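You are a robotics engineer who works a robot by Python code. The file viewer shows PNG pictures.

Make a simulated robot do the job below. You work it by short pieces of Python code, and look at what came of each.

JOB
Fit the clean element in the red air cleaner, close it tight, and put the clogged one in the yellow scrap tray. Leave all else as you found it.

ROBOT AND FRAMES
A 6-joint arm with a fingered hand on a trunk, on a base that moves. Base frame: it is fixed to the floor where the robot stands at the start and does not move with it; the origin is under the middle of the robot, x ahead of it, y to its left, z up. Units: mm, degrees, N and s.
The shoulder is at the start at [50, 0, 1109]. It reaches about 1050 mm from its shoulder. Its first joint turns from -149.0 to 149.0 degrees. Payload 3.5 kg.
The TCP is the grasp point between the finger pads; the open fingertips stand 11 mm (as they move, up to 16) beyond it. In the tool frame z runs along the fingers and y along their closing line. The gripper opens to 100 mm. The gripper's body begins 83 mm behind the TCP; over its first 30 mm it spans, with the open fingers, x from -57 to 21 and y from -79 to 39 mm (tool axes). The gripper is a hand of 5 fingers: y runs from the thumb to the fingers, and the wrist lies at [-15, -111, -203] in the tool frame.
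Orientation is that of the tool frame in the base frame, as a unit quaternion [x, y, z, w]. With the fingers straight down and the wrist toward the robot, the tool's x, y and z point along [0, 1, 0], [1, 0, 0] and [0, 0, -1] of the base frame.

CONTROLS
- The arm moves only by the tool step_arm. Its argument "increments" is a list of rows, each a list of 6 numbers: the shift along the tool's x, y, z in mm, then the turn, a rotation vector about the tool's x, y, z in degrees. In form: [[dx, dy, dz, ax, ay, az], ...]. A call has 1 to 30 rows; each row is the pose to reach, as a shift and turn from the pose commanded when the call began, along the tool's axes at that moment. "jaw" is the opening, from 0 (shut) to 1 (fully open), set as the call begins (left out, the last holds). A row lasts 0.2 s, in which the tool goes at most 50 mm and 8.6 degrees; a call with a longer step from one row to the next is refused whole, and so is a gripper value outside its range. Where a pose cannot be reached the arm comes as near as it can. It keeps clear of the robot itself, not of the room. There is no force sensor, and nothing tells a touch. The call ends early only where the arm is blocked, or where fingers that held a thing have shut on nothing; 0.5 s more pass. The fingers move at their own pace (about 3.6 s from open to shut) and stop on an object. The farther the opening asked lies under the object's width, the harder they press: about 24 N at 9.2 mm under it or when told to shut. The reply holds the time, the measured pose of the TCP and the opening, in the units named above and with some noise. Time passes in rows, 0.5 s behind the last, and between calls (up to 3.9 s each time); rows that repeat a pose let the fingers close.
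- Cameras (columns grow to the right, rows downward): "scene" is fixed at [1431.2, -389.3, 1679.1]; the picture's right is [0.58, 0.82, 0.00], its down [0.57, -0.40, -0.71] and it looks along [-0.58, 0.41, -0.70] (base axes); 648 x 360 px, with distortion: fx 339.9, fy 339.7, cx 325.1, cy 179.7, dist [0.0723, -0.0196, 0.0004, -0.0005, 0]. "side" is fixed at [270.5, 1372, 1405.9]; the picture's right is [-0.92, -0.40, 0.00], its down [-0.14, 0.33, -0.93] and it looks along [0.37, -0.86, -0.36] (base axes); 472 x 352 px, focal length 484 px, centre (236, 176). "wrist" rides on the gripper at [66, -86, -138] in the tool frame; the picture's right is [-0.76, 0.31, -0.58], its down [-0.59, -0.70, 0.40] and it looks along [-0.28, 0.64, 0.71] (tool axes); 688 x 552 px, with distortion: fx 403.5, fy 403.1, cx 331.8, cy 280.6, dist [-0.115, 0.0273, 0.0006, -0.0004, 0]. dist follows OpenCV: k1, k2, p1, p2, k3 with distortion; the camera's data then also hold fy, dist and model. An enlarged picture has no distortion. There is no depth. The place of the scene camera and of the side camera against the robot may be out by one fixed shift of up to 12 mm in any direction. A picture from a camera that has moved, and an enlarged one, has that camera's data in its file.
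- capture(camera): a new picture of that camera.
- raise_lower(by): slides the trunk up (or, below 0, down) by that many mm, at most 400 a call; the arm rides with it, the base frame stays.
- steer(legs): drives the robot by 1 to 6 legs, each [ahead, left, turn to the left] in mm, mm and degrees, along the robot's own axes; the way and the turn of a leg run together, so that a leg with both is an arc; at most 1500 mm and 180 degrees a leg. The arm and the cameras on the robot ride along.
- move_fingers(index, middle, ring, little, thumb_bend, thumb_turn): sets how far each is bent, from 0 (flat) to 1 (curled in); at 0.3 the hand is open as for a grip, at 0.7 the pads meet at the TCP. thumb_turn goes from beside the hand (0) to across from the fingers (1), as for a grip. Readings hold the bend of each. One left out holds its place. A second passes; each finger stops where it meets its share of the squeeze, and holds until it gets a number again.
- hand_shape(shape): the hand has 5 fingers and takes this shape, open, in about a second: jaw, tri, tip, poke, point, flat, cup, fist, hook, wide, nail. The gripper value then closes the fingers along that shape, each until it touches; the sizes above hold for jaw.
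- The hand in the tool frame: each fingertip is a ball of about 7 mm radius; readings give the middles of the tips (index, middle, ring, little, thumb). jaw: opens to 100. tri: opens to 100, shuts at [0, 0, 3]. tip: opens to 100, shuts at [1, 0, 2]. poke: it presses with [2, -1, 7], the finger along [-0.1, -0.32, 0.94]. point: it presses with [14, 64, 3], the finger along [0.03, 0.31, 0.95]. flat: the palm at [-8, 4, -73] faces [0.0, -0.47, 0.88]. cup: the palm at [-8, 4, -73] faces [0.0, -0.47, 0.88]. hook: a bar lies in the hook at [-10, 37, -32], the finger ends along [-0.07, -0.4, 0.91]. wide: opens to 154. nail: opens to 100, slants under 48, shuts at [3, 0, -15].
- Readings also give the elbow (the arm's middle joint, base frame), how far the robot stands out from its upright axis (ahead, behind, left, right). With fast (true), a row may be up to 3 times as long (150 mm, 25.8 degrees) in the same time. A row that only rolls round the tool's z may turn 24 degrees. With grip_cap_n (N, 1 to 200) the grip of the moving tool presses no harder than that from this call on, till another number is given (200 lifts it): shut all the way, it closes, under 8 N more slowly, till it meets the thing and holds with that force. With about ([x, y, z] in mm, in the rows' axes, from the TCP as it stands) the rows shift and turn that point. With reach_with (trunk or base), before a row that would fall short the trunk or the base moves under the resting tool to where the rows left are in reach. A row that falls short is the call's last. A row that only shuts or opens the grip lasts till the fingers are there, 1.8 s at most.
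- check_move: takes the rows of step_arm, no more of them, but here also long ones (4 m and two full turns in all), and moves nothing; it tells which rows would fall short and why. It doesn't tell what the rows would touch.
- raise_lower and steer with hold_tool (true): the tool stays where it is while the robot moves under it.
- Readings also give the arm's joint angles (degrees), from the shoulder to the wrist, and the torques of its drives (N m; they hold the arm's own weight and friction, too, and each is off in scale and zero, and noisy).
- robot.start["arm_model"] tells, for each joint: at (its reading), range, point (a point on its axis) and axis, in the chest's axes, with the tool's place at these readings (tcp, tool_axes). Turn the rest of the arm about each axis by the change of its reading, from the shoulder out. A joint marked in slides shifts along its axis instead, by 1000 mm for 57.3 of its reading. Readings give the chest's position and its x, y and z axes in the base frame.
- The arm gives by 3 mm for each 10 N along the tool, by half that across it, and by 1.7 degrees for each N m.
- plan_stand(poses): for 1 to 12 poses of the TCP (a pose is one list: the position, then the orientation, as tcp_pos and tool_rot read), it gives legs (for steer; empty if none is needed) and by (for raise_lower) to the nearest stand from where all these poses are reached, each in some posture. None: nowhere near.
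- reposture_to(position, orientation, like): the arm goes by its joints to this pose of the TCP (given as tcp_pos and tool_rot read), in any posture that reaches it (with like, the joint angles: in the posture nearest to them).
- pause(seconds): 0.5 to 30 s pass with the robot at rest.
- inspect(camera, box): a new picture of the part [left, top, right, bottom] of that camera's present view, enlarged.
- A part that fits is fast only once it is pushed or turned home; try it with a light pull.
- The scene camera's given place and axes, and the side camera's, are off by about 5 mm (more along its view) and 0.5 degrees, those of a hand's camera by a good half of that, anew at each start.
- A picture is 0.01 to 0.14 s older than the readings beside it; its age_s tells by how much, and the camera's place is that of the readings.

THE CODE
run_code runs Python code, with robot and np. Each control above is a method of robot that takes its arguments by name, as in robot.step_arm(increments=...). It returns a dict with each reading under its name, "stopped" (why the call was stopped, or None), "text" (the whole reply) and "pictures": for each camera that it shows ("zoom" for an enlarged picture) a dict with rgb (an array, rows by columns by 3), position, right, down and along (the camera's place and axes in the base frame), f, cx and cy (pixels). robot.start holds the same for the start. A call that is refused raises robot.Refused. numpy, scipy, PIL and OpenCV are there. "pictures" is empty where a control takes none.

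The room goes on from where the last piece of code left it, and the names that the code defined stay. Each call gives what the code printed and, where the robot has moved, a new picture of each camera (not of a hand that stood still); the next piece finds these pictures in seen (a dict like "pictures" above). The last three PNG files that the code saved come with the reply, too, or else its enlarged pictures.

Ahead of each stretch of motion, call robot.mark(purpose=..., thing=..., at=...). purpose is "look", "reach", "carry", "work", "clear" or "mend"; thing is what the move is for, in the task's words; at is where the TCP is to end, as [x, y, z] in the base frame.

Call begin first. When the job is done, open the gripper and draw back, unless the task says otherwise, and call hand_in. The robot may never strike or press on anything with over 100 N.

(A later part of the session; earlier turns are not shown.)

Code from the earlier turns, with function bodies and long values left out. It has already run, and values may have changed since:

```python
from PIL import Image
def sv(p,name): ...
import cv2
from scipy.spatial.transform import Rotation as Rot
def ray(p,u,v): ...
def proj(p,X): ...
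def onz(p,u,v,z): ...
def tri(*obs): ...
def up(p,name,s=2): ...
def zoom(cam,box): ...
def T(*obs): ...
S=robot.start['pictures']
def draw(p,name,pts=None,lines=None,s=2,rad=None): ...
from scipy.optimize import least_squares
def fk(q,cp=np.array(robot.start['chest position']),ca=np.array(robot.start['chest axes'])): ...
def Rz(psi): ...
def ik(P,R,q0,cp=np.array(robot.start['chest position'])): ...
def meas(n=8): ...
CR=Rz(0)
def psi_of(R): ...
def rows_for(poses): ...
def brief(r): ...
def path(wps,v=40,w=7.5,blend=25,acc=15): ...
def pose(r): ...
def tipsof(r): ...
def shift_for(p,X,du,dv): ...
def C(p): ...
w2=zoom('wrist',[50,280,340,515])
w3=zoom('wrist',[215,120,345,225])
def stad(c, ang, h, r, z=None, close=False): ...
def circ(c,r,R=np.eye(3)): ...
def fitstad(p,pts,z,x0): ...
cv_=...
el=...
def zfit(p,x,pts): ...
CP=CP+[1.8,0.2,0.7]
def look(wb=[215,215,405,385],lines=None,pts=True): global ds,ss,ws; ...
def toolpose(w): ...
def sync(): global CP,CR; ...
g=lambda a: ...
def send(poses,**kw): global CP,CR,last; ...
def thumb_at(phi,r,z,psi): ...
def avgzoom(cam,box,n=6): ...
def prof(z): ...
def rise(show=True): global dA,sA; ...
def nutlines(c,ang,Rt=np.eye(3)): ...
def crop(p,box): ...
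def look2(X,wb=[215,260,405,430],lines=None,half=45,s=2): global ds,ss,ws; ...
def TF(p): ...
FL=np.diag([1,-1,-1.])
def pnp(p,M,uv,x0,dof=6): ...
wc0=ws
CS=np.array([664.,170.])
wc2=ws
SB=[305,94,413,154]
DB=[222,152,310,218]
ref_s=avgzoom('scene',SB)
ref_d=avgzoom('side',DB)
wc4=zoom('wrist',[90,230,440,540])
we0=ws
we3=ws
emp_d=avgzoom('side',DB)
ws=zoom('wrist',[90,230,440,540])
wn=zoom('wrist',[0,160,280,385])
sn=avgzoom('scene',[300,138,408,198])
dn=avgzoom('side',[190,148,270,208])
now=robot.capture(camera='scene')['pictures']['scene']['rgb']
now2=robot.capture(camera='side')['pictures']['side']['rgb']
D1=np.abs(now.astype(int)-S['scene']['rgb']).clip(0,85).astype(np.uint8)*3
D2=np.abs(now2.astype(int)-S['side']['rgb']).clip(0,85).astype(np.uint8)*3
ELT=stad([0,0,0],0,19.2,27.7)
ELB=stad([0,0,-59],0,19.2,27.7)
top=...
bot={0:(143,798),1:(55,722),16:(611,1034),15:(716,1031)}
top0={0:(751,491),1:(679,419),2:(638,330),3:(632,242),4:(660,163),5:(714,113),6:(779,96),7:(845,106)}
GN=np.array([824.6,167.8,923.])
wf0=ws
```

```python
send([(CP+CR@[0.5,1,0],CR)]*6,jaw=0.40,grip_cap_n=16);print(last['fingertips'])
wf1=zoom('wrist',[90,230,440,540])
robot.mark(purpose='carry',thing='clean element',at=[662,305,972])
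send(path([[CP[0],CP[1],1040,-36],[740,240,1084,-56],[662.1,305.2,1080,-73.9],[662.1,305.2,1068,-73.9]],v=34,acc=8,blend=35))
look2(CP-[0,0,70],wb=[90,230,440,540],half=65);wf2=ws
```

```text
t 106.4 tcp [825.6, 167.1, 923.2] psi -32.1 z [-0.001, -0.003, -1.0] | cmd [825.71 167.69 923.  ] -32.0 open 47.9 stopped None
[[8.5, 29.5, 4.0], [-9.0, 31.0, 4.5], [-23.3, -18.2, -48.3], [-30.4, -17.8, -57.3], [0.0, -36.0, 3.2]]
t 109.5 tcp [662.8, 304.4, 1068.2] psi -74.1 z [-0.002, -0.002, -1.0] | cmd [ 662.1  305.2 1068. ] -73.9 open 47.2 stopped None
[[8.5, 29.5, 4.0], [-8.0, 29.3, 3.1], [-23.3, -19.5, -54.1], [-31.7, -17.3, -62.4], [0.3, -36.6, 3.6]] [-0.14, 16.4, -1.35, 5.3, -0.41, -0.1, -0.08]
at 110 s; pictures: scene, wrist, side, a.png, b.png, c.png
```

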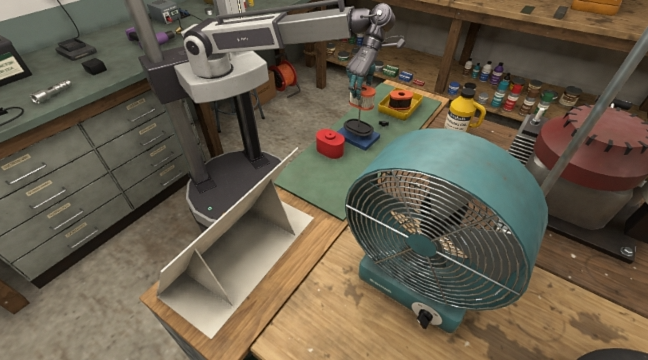

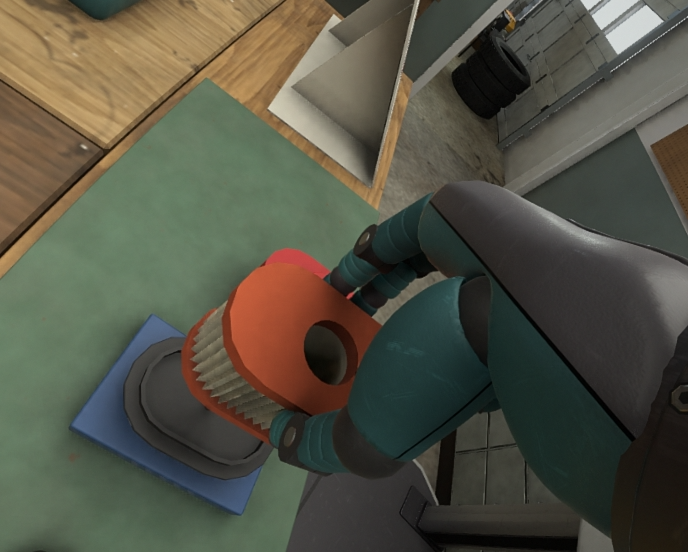

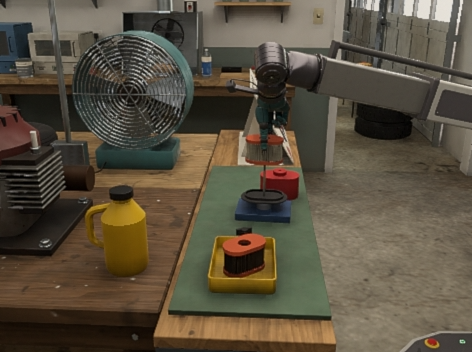

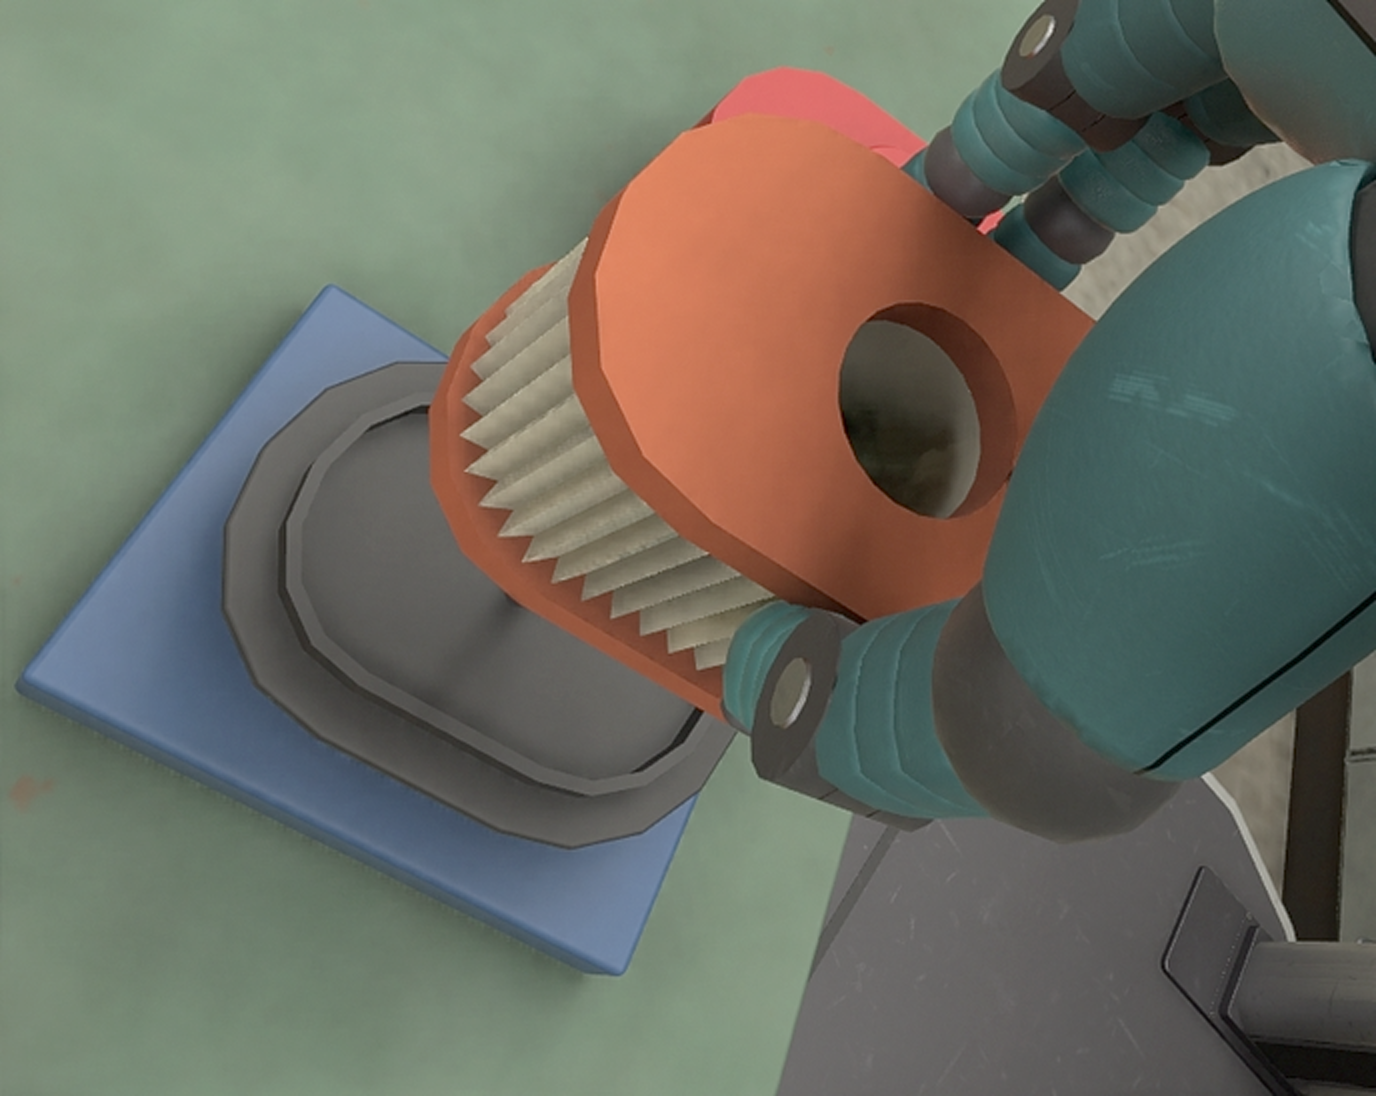

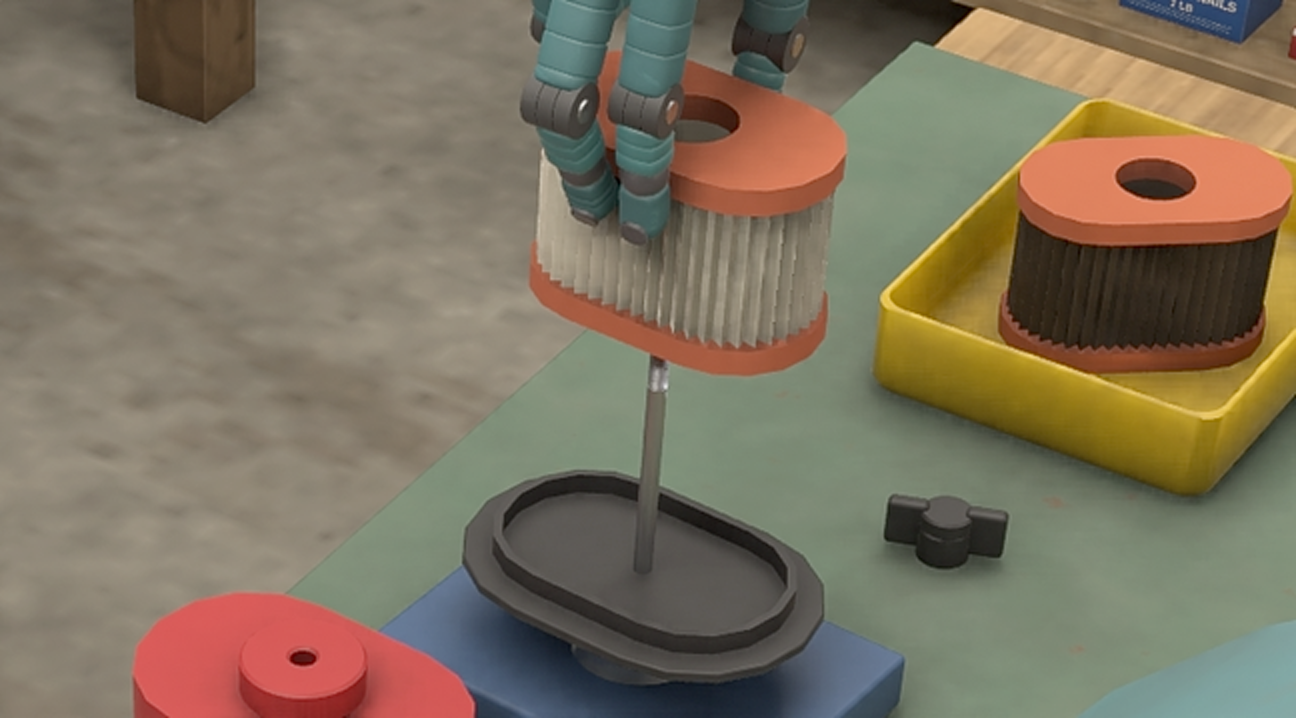

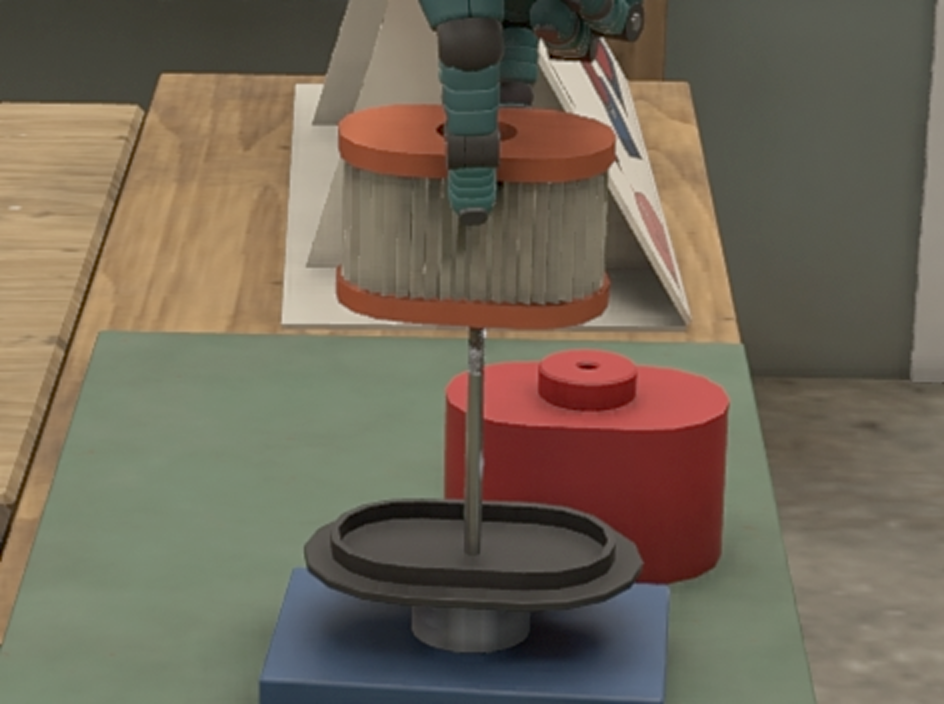

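```python
def symm(p,pts,z,x0):
    x=fitstad(p,pts,z,x0)[0];Rr=Rot.from_euler('z',x[2],degrees=True).as_matrix();acc={k:[] for k in range(5)}
    for i,(u,v) in pts.items():
        L=(onz(p,u/2,v/2,z)-[x[0],x[1],z])@Rr;k=i%9;acc[min(k,8-k)].append(np.abs(L[:2]))
    return np.array([np.mean(acc[k],0) for k in range(5)]),np.array([np.std(acc[k],0) for k in range(5)])
print(symm(wn,top,933,[820,160,58,19,28]));print(symm(w3,el,934,[779,86,56,17,30]));print(symm(w2,cv_,989,[662,304,16,17,36]))
```

```text
(array([[19.75, 27.8 ],
       [29.98, 25.83],
       [38.75, 19.91],
       [44.66, 11.07],
       [46.7 ,  0.2 ]]), array([[0.19, 0.05],
       [0.07, 0.17],
       [0.07, 0.21],
       [0.06, 0.09],
       [0.01, 0.11]]))
(array([[19.46, 27.73],
       [29.93, 25.71],
       [38.58, 19.89],
       [44.41, 10.94],
       [46.5 ,  0.2 ]]), array([[0.3 , 0.06],
       [0.2 , 0.15],
       [0.15, 0.1 ],
       [0.18, 0.19],
       [0.09, 0.11]]))
(array([[19.56, 34.84],
       [32.62, 32.21],
       [43.77, 24.66],
       [51.04, 13.9 ],
       [53.82,  1.02]]), array([[0.5 , 0.2 ],
       [0.16, 0.16],
       [0.25, 0.44],
       [0.07, 0.1 ],
       [0.  , 0.  ]]))
at 110 s; pictures: none, as the robot has not moved
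```

```python
from scipy.ndimage import map_coordinates,gaussian_filter
def rr_(r,z,h=19.5,k=0.55):
    V=[]
    for (sx,sy),a0 in zip(((1,1),(1,-1),(-1,-1),(-1,1)),(90,0,-90,-180)):
        for a in np.radians(a0-22.5*np.arange(5)): V.append([sx*h+r*np.cos(a),sy*k+r*np.sin(a),z])
    return np.array(V)
def segs(V,idx,step=1.5):
    out=[]
    for it in idx:
        i,f0,f1=(it,.12,.88) if isinstance(it,int) else it
        a,b=V[i%len(V)],V[(i+1)%len(V)];L=np.linalg.norm(b-a)
        if L<3: continue
        for f in np.linspace(f0,f1,max(2,int(L*(f1-f0)/step))): out.append(np.r_[a+f*(b-a),(b-a)/L])
    return np.array(out)
def efit(views,x0,R0=FL,free=(0,1,2,3,4,5),ranges=(9,5,3,2)):
    # views: (picture, samples); x = position + rotation vector (deg) applied before R0
    x=np.r_[x0,np.zeros(6-len(x0))].astype(float);free=list(free)
    ims=[gaussian_filter(np.sqrt(p['rgb'].astype(float)),(.7,.7,0)) for p,_ in views]
    for rg in ranges:
        R=Rot.from_rotvec(x[3:],degrees=True).as_matrix()@R0;D=[]
        for (p,Sg),im in zip(views,ims):
            X=Sg[:,:3]@R.T+x[:3];uv=proj(p,X);t=proj(p,X+Sg[:,3:]@R.T*.1)-uv;t/=np.linalg.norm(t,axis=1)[:,None];n=t[:,::-1]*[1,-1]
            s=np.arange(-rg-.5,rg+.51,.1);Q=uv[:,None]+n[:,None]*s[None,:,None]
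            pr=np.stack([map_coordinates(im[...,c],[Q[...,1],Q[...,0]],order=3,mode='nearest') for c in range(3)],-1)
            gr=np.linalg.norm(pr[:,10:]-pr[:,:-10],axis=2);k=gr.argmax(1);ok=(k>0)&(k<gr.shape[1]-1)&(gr.max(1)>.15)
            D.append((p,Sg[ok,:3],(uv+n*s[5:-5][k][:,None])[ok],n[ok]))
        def f(y):
            z=x.copy();z[free]=y;R=Rot.from_rotvec(z[3:],degrees=True).as_matrix()@R0
            return np.concatenate([((proj(p,M@R.T+z[:3])-q)*n).sum(1) for p,M,q,n in D])
        sol=least_squares(f,x[free],loss='soft_l1' if rg>4 else 'cauchy',f_scale=.5);x[free]=sol.x
    return x,round(float(np.median(abs(sol.fun))),2),len(sol.fun)
def place(Sg,x,R0=FL): return Sg[:,:3]@(Rot.from_rotvec(x[3:6],degrees=True).as_matrix()@R0).T+x[:3]
def dots(p,name,X,s=2):
    im=cv2.resize(g(p['rgb']),None,fx=s,fy=s,interpolation=cv2.INTER_CUBIC)
    for u,v in (proj(p,X)+.5)*s-.5: cv2.circle(im,(int(u*16),int(v*16)),20,(0,255,255),-1,cv2.LINE_AA,4)
    Image.fromarray(im).save(name)
E_top=segs(rr_(27.15,0),[(19,.6,.95),0,1,2,3,5,6,7,8,(9,.05,.6)]);E_bot=segs(rr_(27.15,-59),[(19,.3,.95),0,1,2,3])
E_cap=segs(rr_(27.15,-7.5),[0,1,2,3])
xe2=efit([(TF(wf2),np.r_[E_top,E_bot])],[2,0,-9]);print('held new',xe2)
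xo0=efit([(TF(we0),E_top)],[.4,3.4,-10],free=(0,1,2,5));print('old seated',xo0)
print('old held',efit([(TF(we3),np.r_[E_top,E_bot])],[.4,2,-8]))
print('new standing',efit([(TF(wf0),np.r_[E_top,E_bot])],[2,2,-9]))
B_pan=segs(rr_(39.5,-60),[(19,.3,.95),0,1,2,3,5])
for nm,w,x0 in(('we0',we0,[.4,3.4,-10]),('wc0',wc0,[1,0,-8]),('wf2',wf2,[1,2,87])):
    print(nm,efit([(TF(w),B_pan)],x0,free=(0,1,2,5)))
BB=np.array([[68.3,49,0],[68.3,-49,0],[-68.3,-49,0],[-68.3,49,0]])
B_blue=np.r_[segs(BB+[0,0,-90],[(0,.05,.95),(1,.02,.12)],3),segs(BB+[0,0,-107.5],[(3,.4,.95)],3)]
dots(TF(wf2),'a.png',place(np.r_[E_top,E_bot],xe2[0]));dots(TF(we0),'b.png',place(np.r_[E_top,B_pan,B_blue],xo0[0]))
```

```text
held new (array([ 2.49, -1.35, -9.56, -1.01,  0.81, -0.66]), 0.11, 97)
old seated (array([  0.67,   2.93, -10.64,   0.  ,   0.  ,   0.24]), 0.13, 63)
old held (array([  0.73,   0.44, -10.1 ,  -1.01,  -0.11,  -0.15]), 0.11, 97)
new standing (array([ 2.96,  1.68, -9.85, -0.06,  0.27, -0.29]), 0.13, 99)
we0 (array([  1.27,   2.8 , -11.48,   0.  ,   0.  ,  -0.07]), 0.07, 51)
wc0 (array([ 1.72,  0.4 , -9.14,  0.  ,  0.  ,  0.06]), 0.1, 51)
wf2 (array([ 2.01,  2.96, 84.13,  0.  ,  0.  , -0.28]), 0.1, 51)
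at 110 s; pictures: a.png, b.png
```

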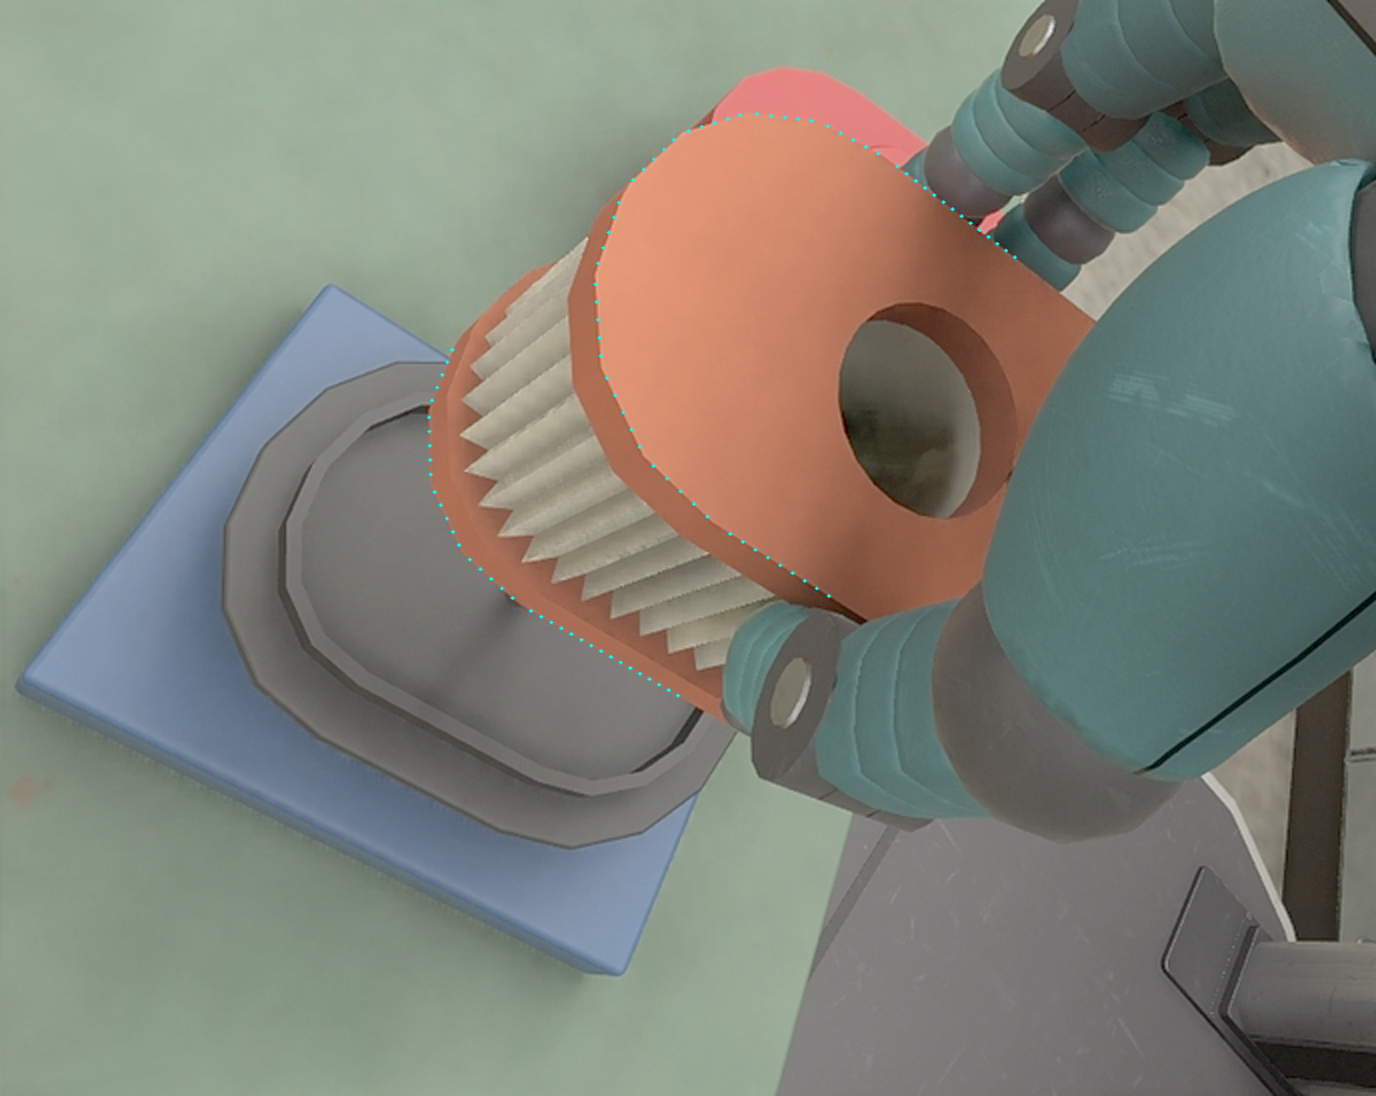

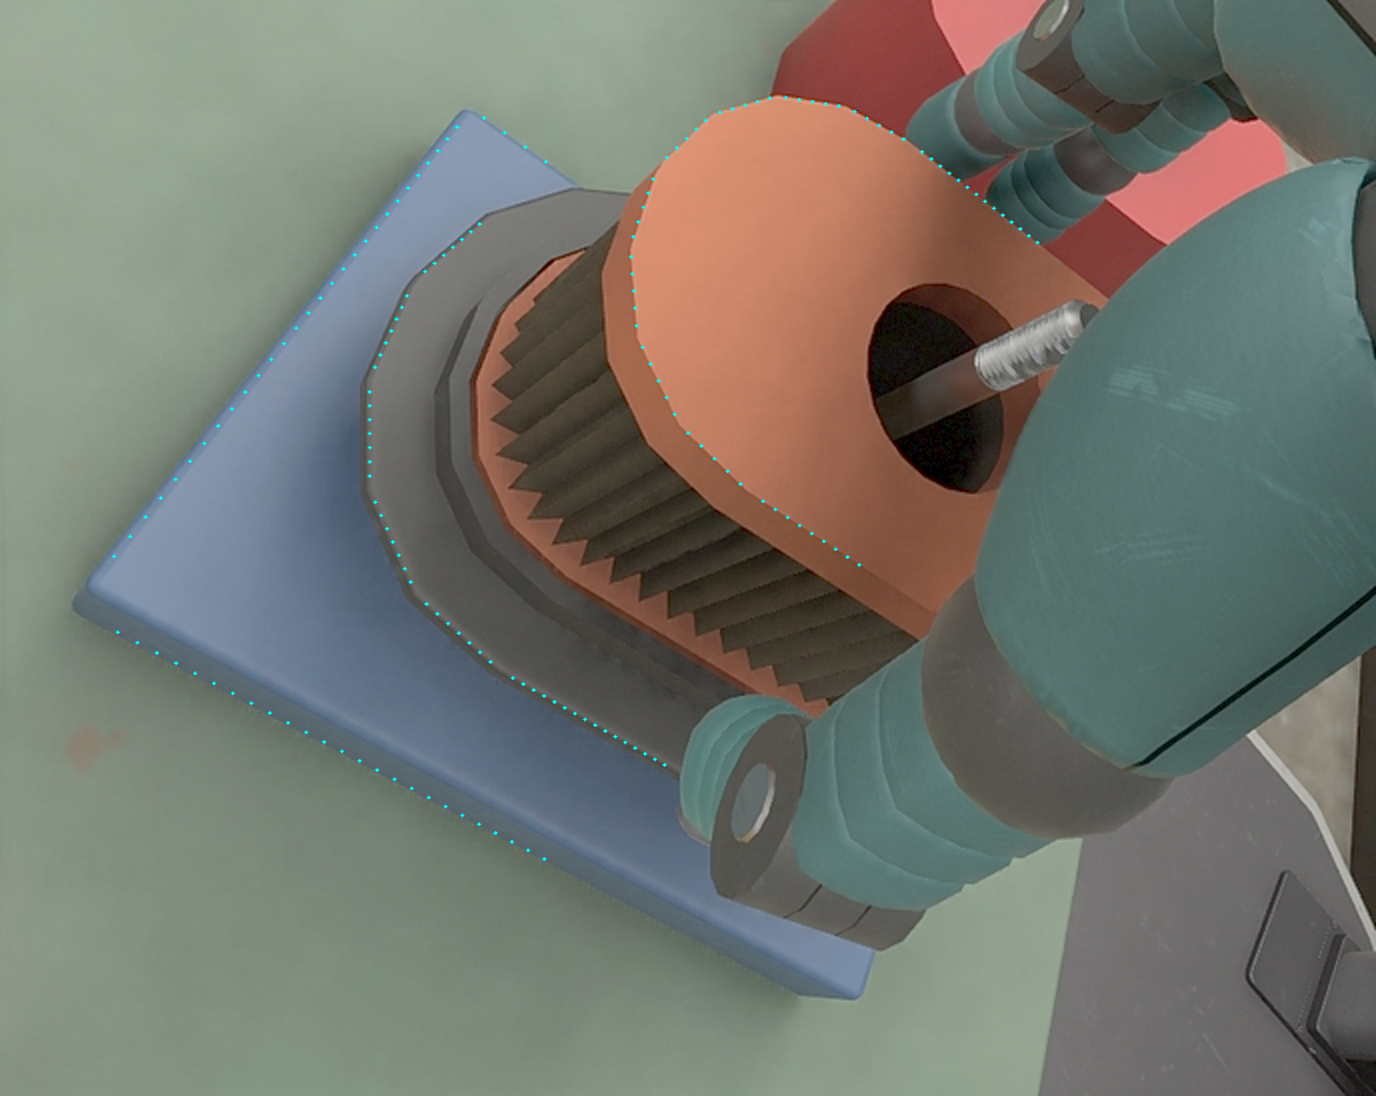

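```python
from scipy.spatial.transform import Slerp
RV=lambda v:Rot.from_rotvec(v,degrees=True).as_matrix()
def goal(held,des):
    dR=RV(des[3:6])@RV(held[3:6]).T;dt=np.array(des[:3])-dR@held[:3]
    return CP+CR@dt,CR@dR
def glide(P,R,v=16,acc=5,early=1.):
    d=np.linalg.norm(P-CP);n=1
    while True:
        st=np.array([min(v,acc*(k+.6),acc*(n-k-.4)) for k in range(n)])
        if st.sum()>=d: break
        n+=1
    fs=np.cumsum(st)/st.sum();sl=Slerp([0,1],Rot.from_matrix([CR,R]));out=[]
    for f in fs:
        e=min(1,f/early);out.append((CP+(P-CP)*[e,e,f],sl(e).as_matrix()))
    return out
xb0=efit([(TF(we0),B_pan)],[.4,3.4,-10],free=(0,1,2,5))[0];DE=xo0[0]-xb0;DE[5]=.1
des=efit([(TF(wf2),B_pan)],[1,2,87],free=(0,1,2,5))[0]+DE;des[2]-=11
P,R=goal(xe2[0],des);print(P,psi_of(R))
send(glide(P,R,early=.25))
look2(np.array([662,305,960]),wb=[90,230,440,540],half=45);wf3=ws
xe3=efit([(TF(wf3),np.r_[E_top,E_bot])],xe2[0]);xb3=efit([(TF(wf3),B_pan)],[3,-1,1,-1,.8,-.6],free=(0,1,2,5));print(xe3,xb3,efit([(TF(wf3),B_pan)],xb3[0]))
```

```text
[662.09 300.77 984.47] -74.3886308869256
t 111.8 tcp [661.5, 301.1, 984.5] psi -74.5 z [-0.019, 0.009, -1.0] | cmd [662.09 300.77 984.47] -74.4 open 47.2 stopped None
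[[8.5, 29.5, 4.0], [-8.0, 29.3, 3.1], [-23.3, -19.5, -54.1], [-31.7, -17.3, -62.4], [0.3, -36.6, 3.6]] [-0.04, 17.29, -1.2, 2.08, -0.6, 0.02, 0.03]
(array([ 2.53, -1.47, -9.75, -0.98,  0.85, -0.58]), 0.11, 99) (array([ 2.99, -0.91,  0.64, -1.  ,  0.8 , -0.84]), 0.09, 51) (array([ 0.69,  2.89,  5.23,  2.11,  3.2 , -1.42]), 0.1, 51)
at 112 s; pictures: scene, wrist, side, a.png, b.png, c.png
```

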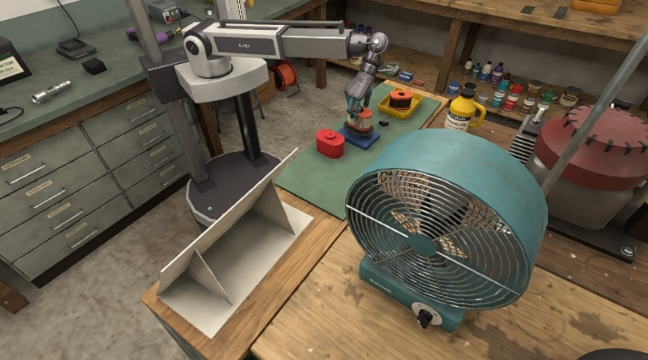

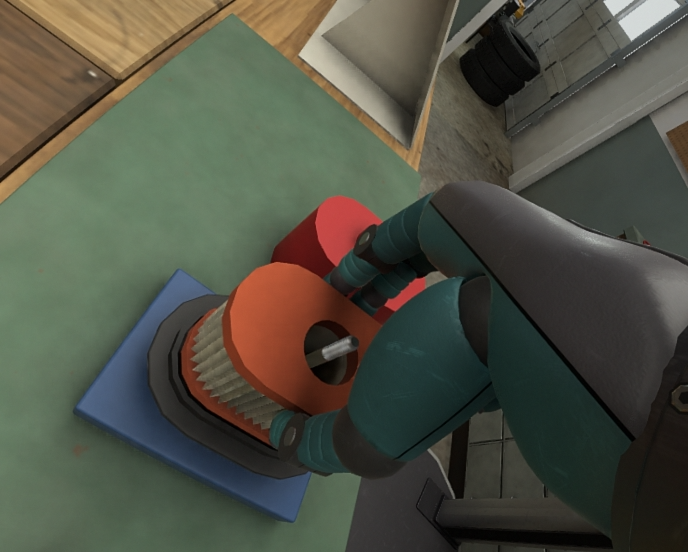

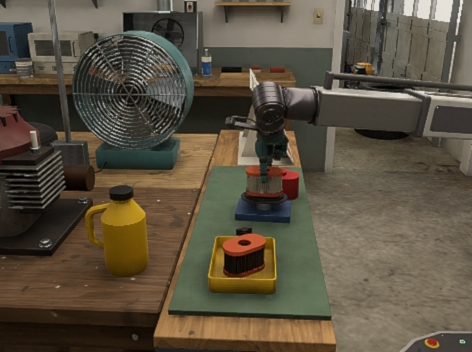

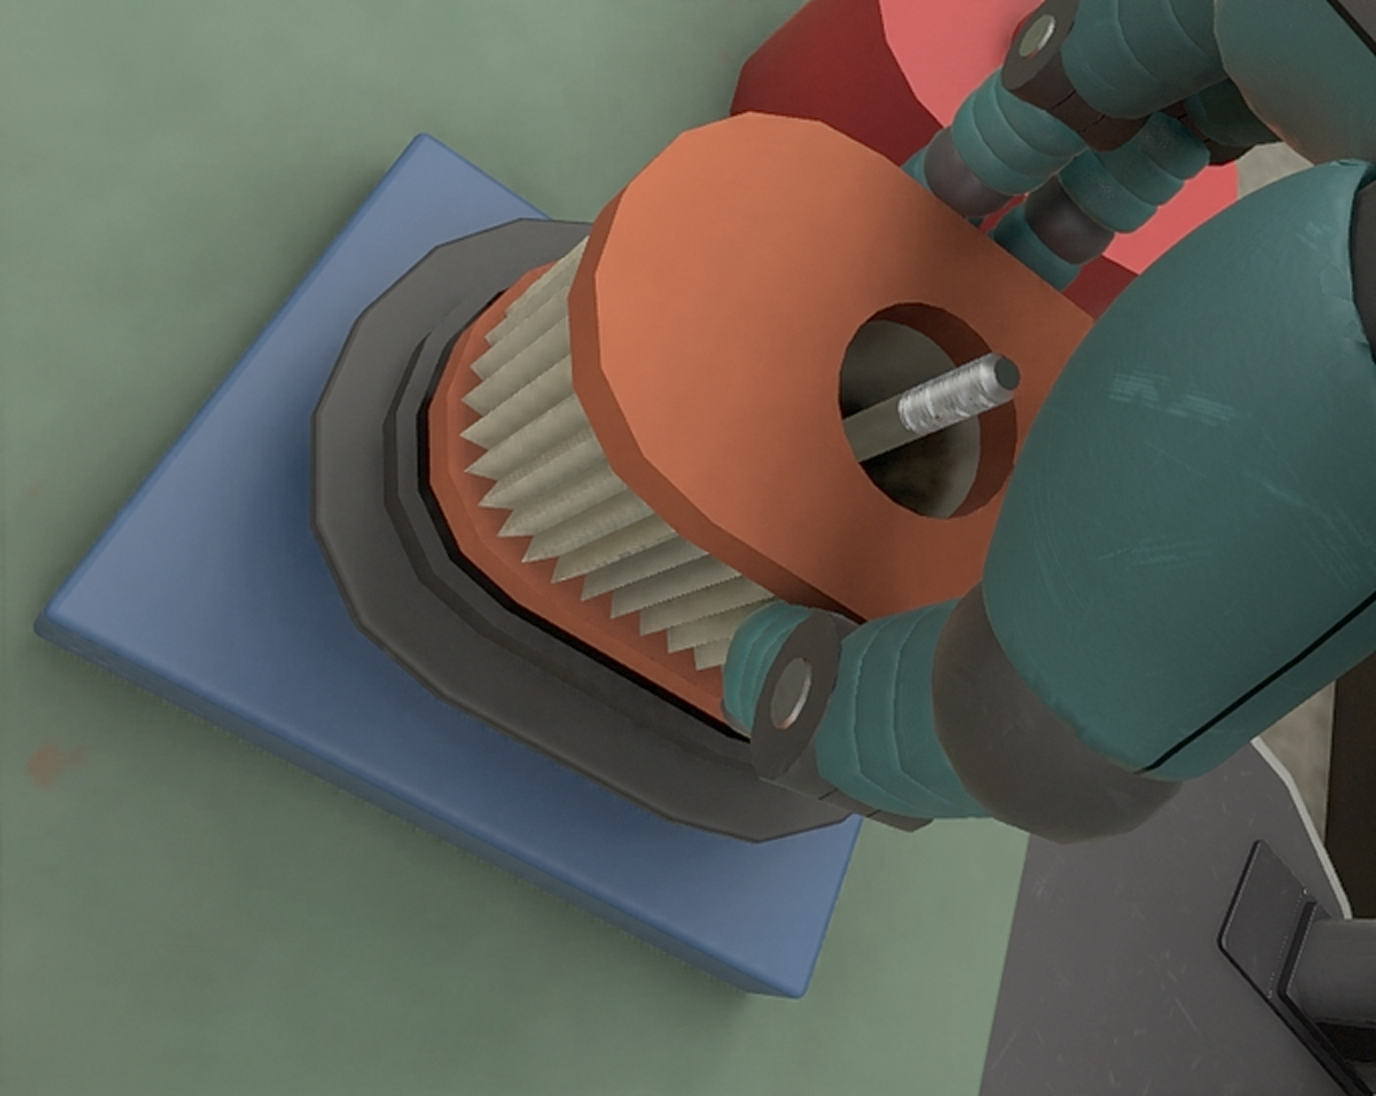

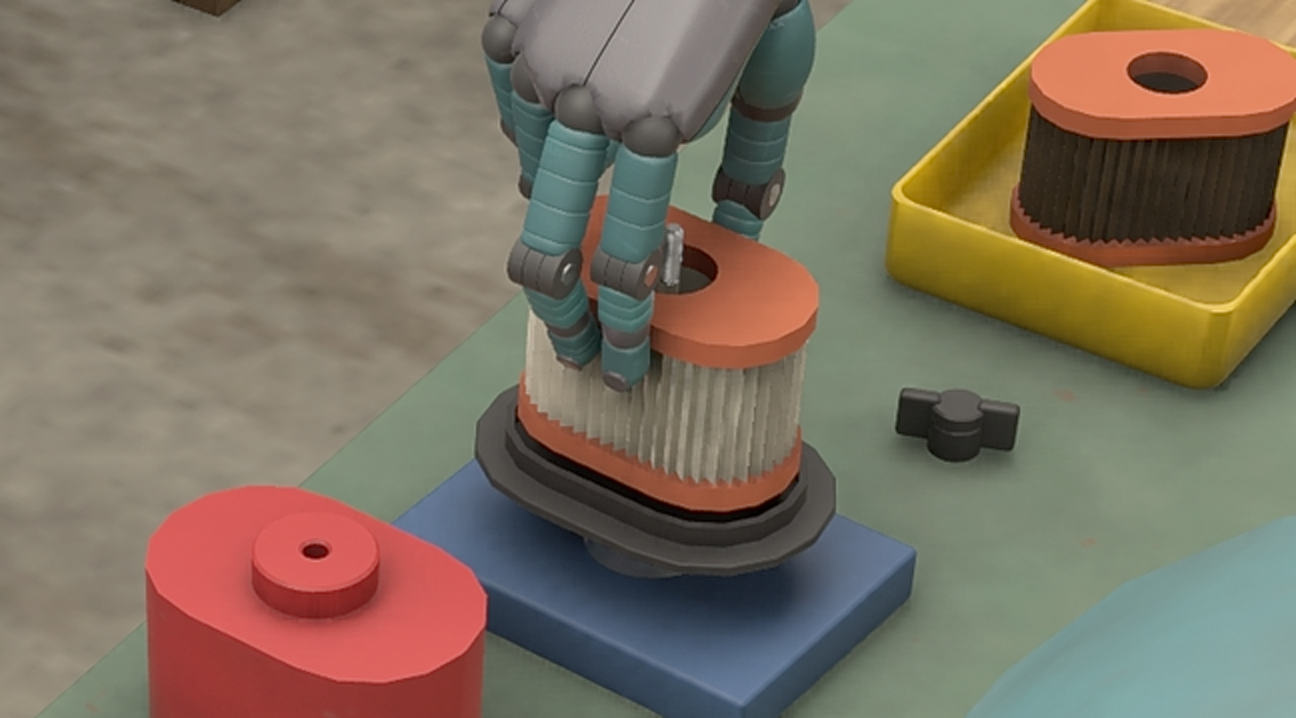

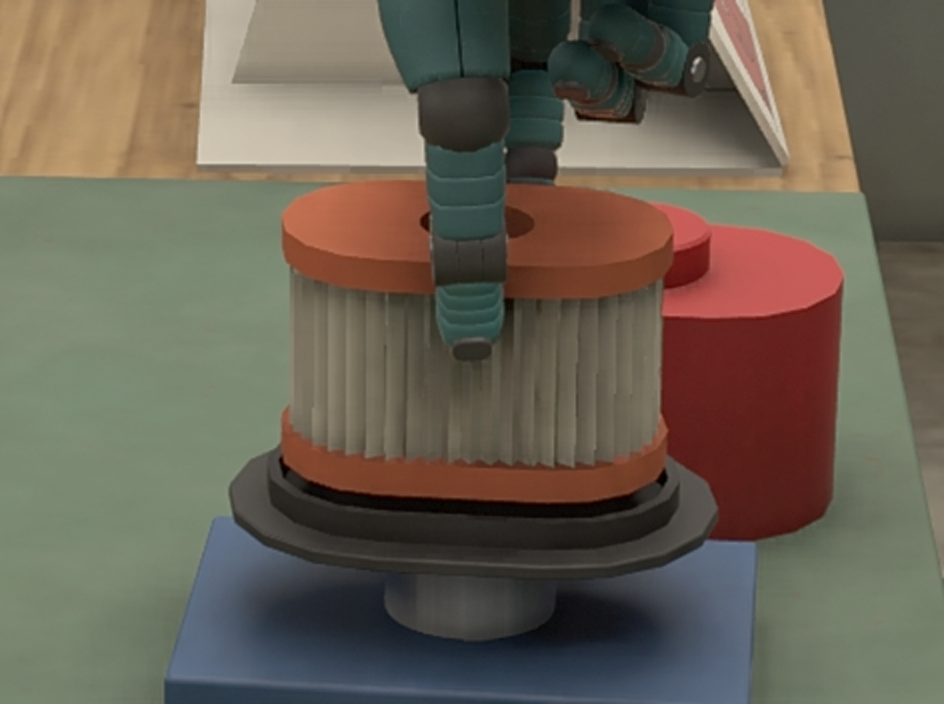

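```python
des=xb3[0]+DE;des[3:]=xe3[0][3:]
P,R=goal(xe3[0],des);print(P)
robot.mark(purpose='work',thing='clean element',at=(P-[0,0,2]).tolist())
send([(P+[0,0,z],R) for z in (9,6.5,4,1.5,-.5,-2)])
look2(np.array([662,305,960]),wb=[90,230,440,540],half=45);wf4=ws
xe4=efit([(TF(wf4),E_top)],xe3[0],free=(0,1,2,5));xb4=efit([(TF(wf4),B_pan)],xb3[0]-[0,0,10,0,0,0],free=(0,1,2,5));print(xe4,xb4,'left to go',xb4[0]+DE-xe4[0])
```

```text
[661.94 300.2  973.23]
t 113.2 tcp [661.7, 300.0, 973.4] psi -74.5 z [-0.019, 0.009, -1.0] | cmd [661.94 300.2  971.23] -74.4 open 47.3 stopped None
[[8.5, 29.5, 4.0], [-8.3, 30.0, 4.3], [-23.8, -18.9, -54.5], [-31.7, -17.3, -62.4], [-0.2, -36.2, 3.2]] [-0.18, 14.94, -0.66, 1.99, -0.28, 0.14, 0.03]
(array([ 2.35, -1.07, -9.6 , -0.98,  0.85, -0.09]), 0.19, 63) (array([  3.27,  -1.9 , -10.34,  -1.  ,   0.8 ,  -0.78]), 0.11, 51) left to go [ 0.31 -0.69  0.1  -0.02 -0.05 -0.59]
at 113 s; pictures: scene, wrist, side, a.png, b.png, c.png
```

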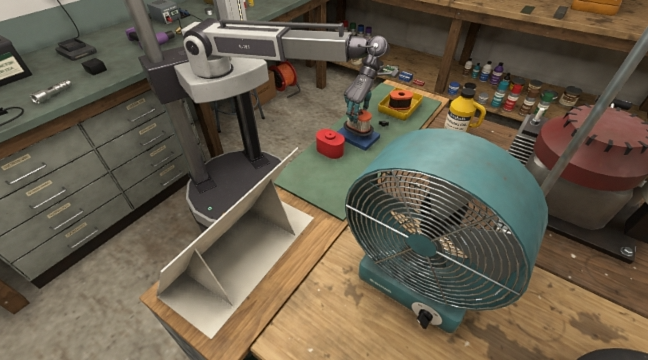

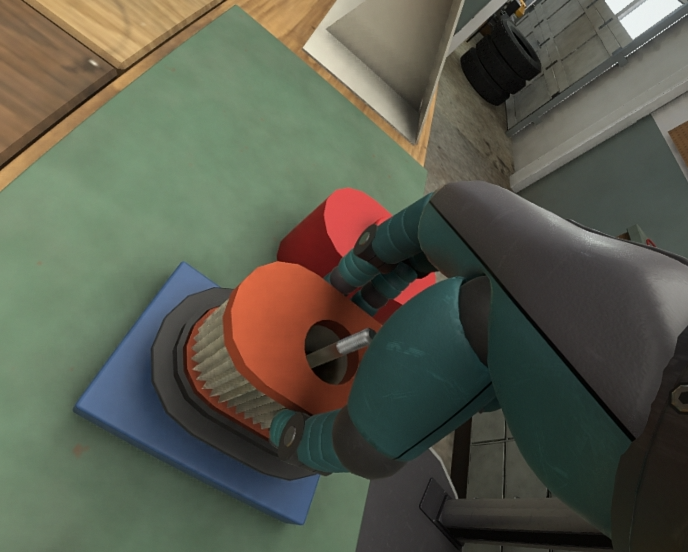

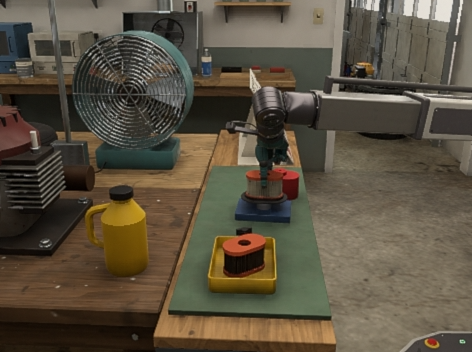

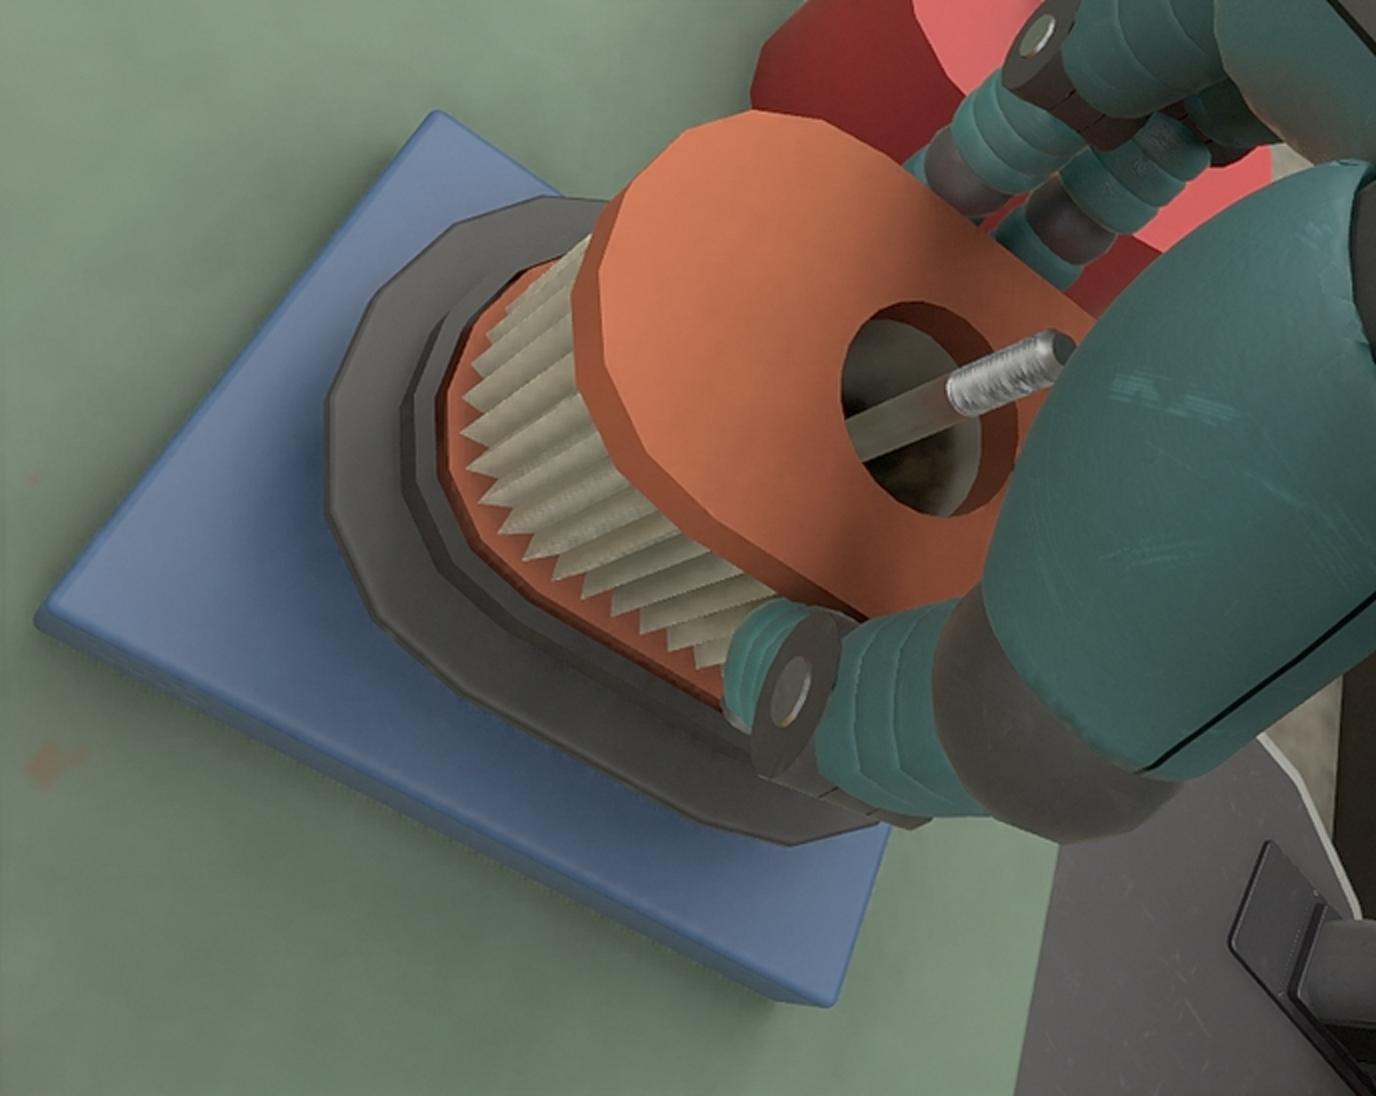

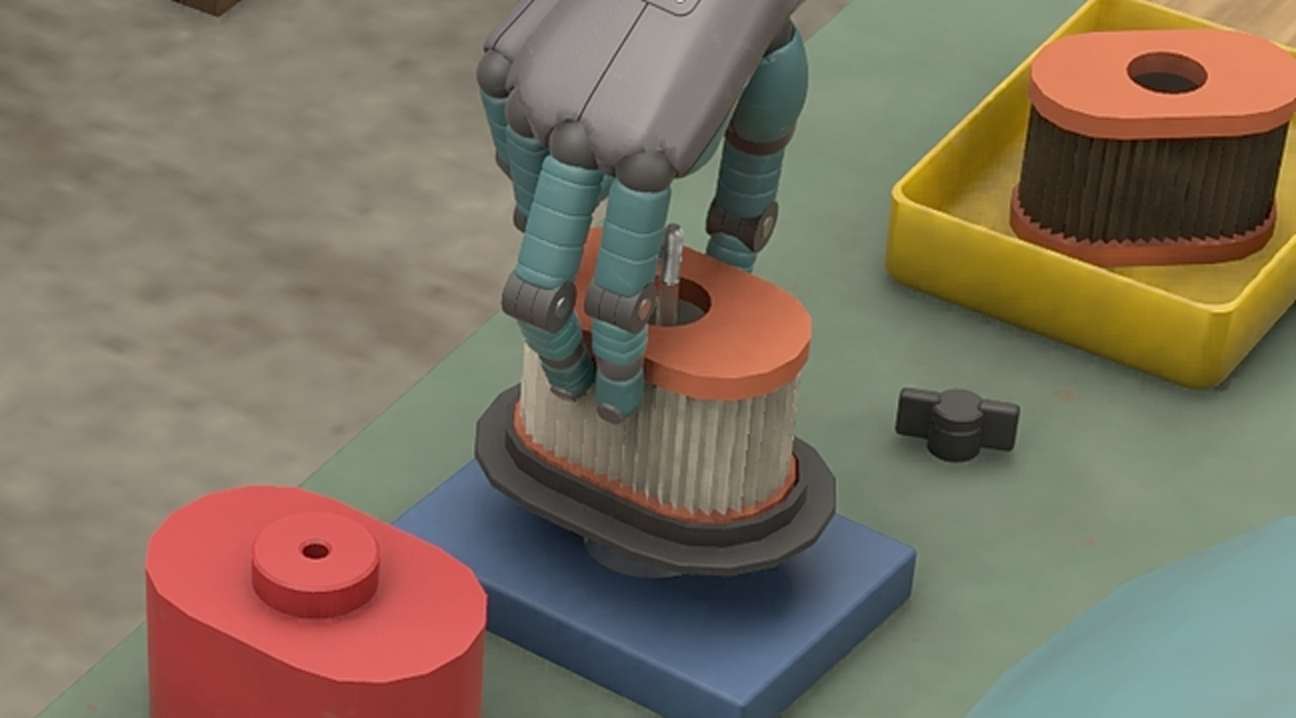

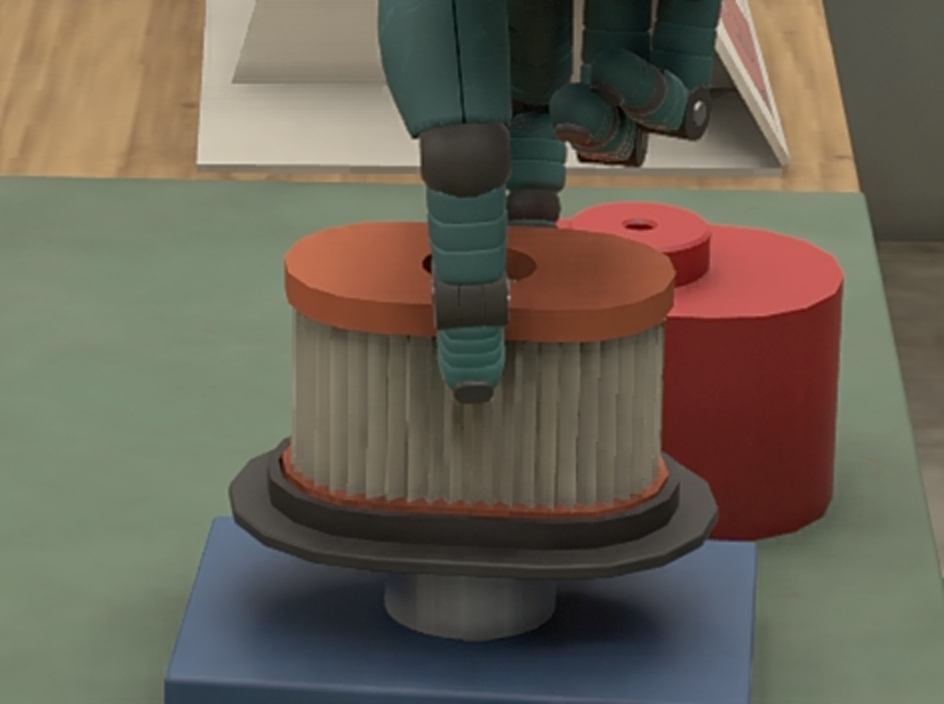

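```python
robot.mark(purpose='clear',thing='clean element',at=[662,301,1030])
send([(CP+[0,0,1.5],CR)]*4,jaw=0.88)
robot.mark(purpose='reach',thing='cover of the red air cleaner',at=[664,170,925])
send(path([[CP[0],CP[1]+1,1047,-73.9],[*CS,1047,-73.9],[*CS,968,-73.9]],v=32,acc=9,blend=30))
ws=zoom('wrist',[90,230,440,540])
C_top=segs(rr_(34.3,0),[(19,.6,.95),0,1,2,3,5,6,7,8,(9,.05,.35)]);C_bot=segs(rr_(34.3,-64),[(19,.3,.95),0,1,2,3])
print('ref seated',efit([(TF(wc0),np.r_[C_top,C_bot])],[1,0,-13]),'\nheld',efit([(TF(wc2),np.r_[C_top,C_bot])],[1,0,-13]),'\nreleased',efit([(TF(wc4),np.r_[C_top,C_bot])],[1,0,-13]))
xk=efit([(TF(ws),np.r_[C_top,C_bot])],[1,0,31],ranges=(14,7,3,2));print(xk)
new_s=avgzoom('scene',SB);new_d=avgzoom('side',DB)
Image.fromarray(g(np.concatenate([ref_s['rgb'][50:290,210:440],new_s['rgb'][50:290,210:440]],1))).resize((1380,720),Image.BICUBIC).save('a.png')
Image.fromarray(g(np.concatenate([ref_d['rgb'][50:300,90:360],new_d['rgb'][50:300,90:360]],1))).resize((1350,625),Image.BICUBIC).save('b.png')
```

```text
t 114.5 tcp [662.1, 299.7, 973.3] psi -74.5 z [-0.019, 0.009, -1.0] | cmd [661.94 300.2  972.73] -74.4 open 79.1 stopped None
t 117.5 tcp [663.5, 171.5, 966.4] psi -74.0 z [-0.004, -0.003, -1.0] | cmd [664. 170. 968.] -73.9 open 88.5 stopped None
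ref seated (array([  1.35,  -0.03, -13.48,  -0.21,   0.09,  -0.04]), 0.1, 104) 
held (array([  1.62,  -1.26, -15.17,  -0.16,   0.85,  -0.86]), 0.41, 92) 
released (array([  1.71,  -0.61, -11.87,  -0.27,   0.05,  -0.7 ]), 0.1, 104)
(array([ 3.09,  1.16, 30.17, -0.23,  0.12, -1.  ]), 0.11, 104)
at 117 s; pictures: scene, wrist, side, a.png, b.png
```

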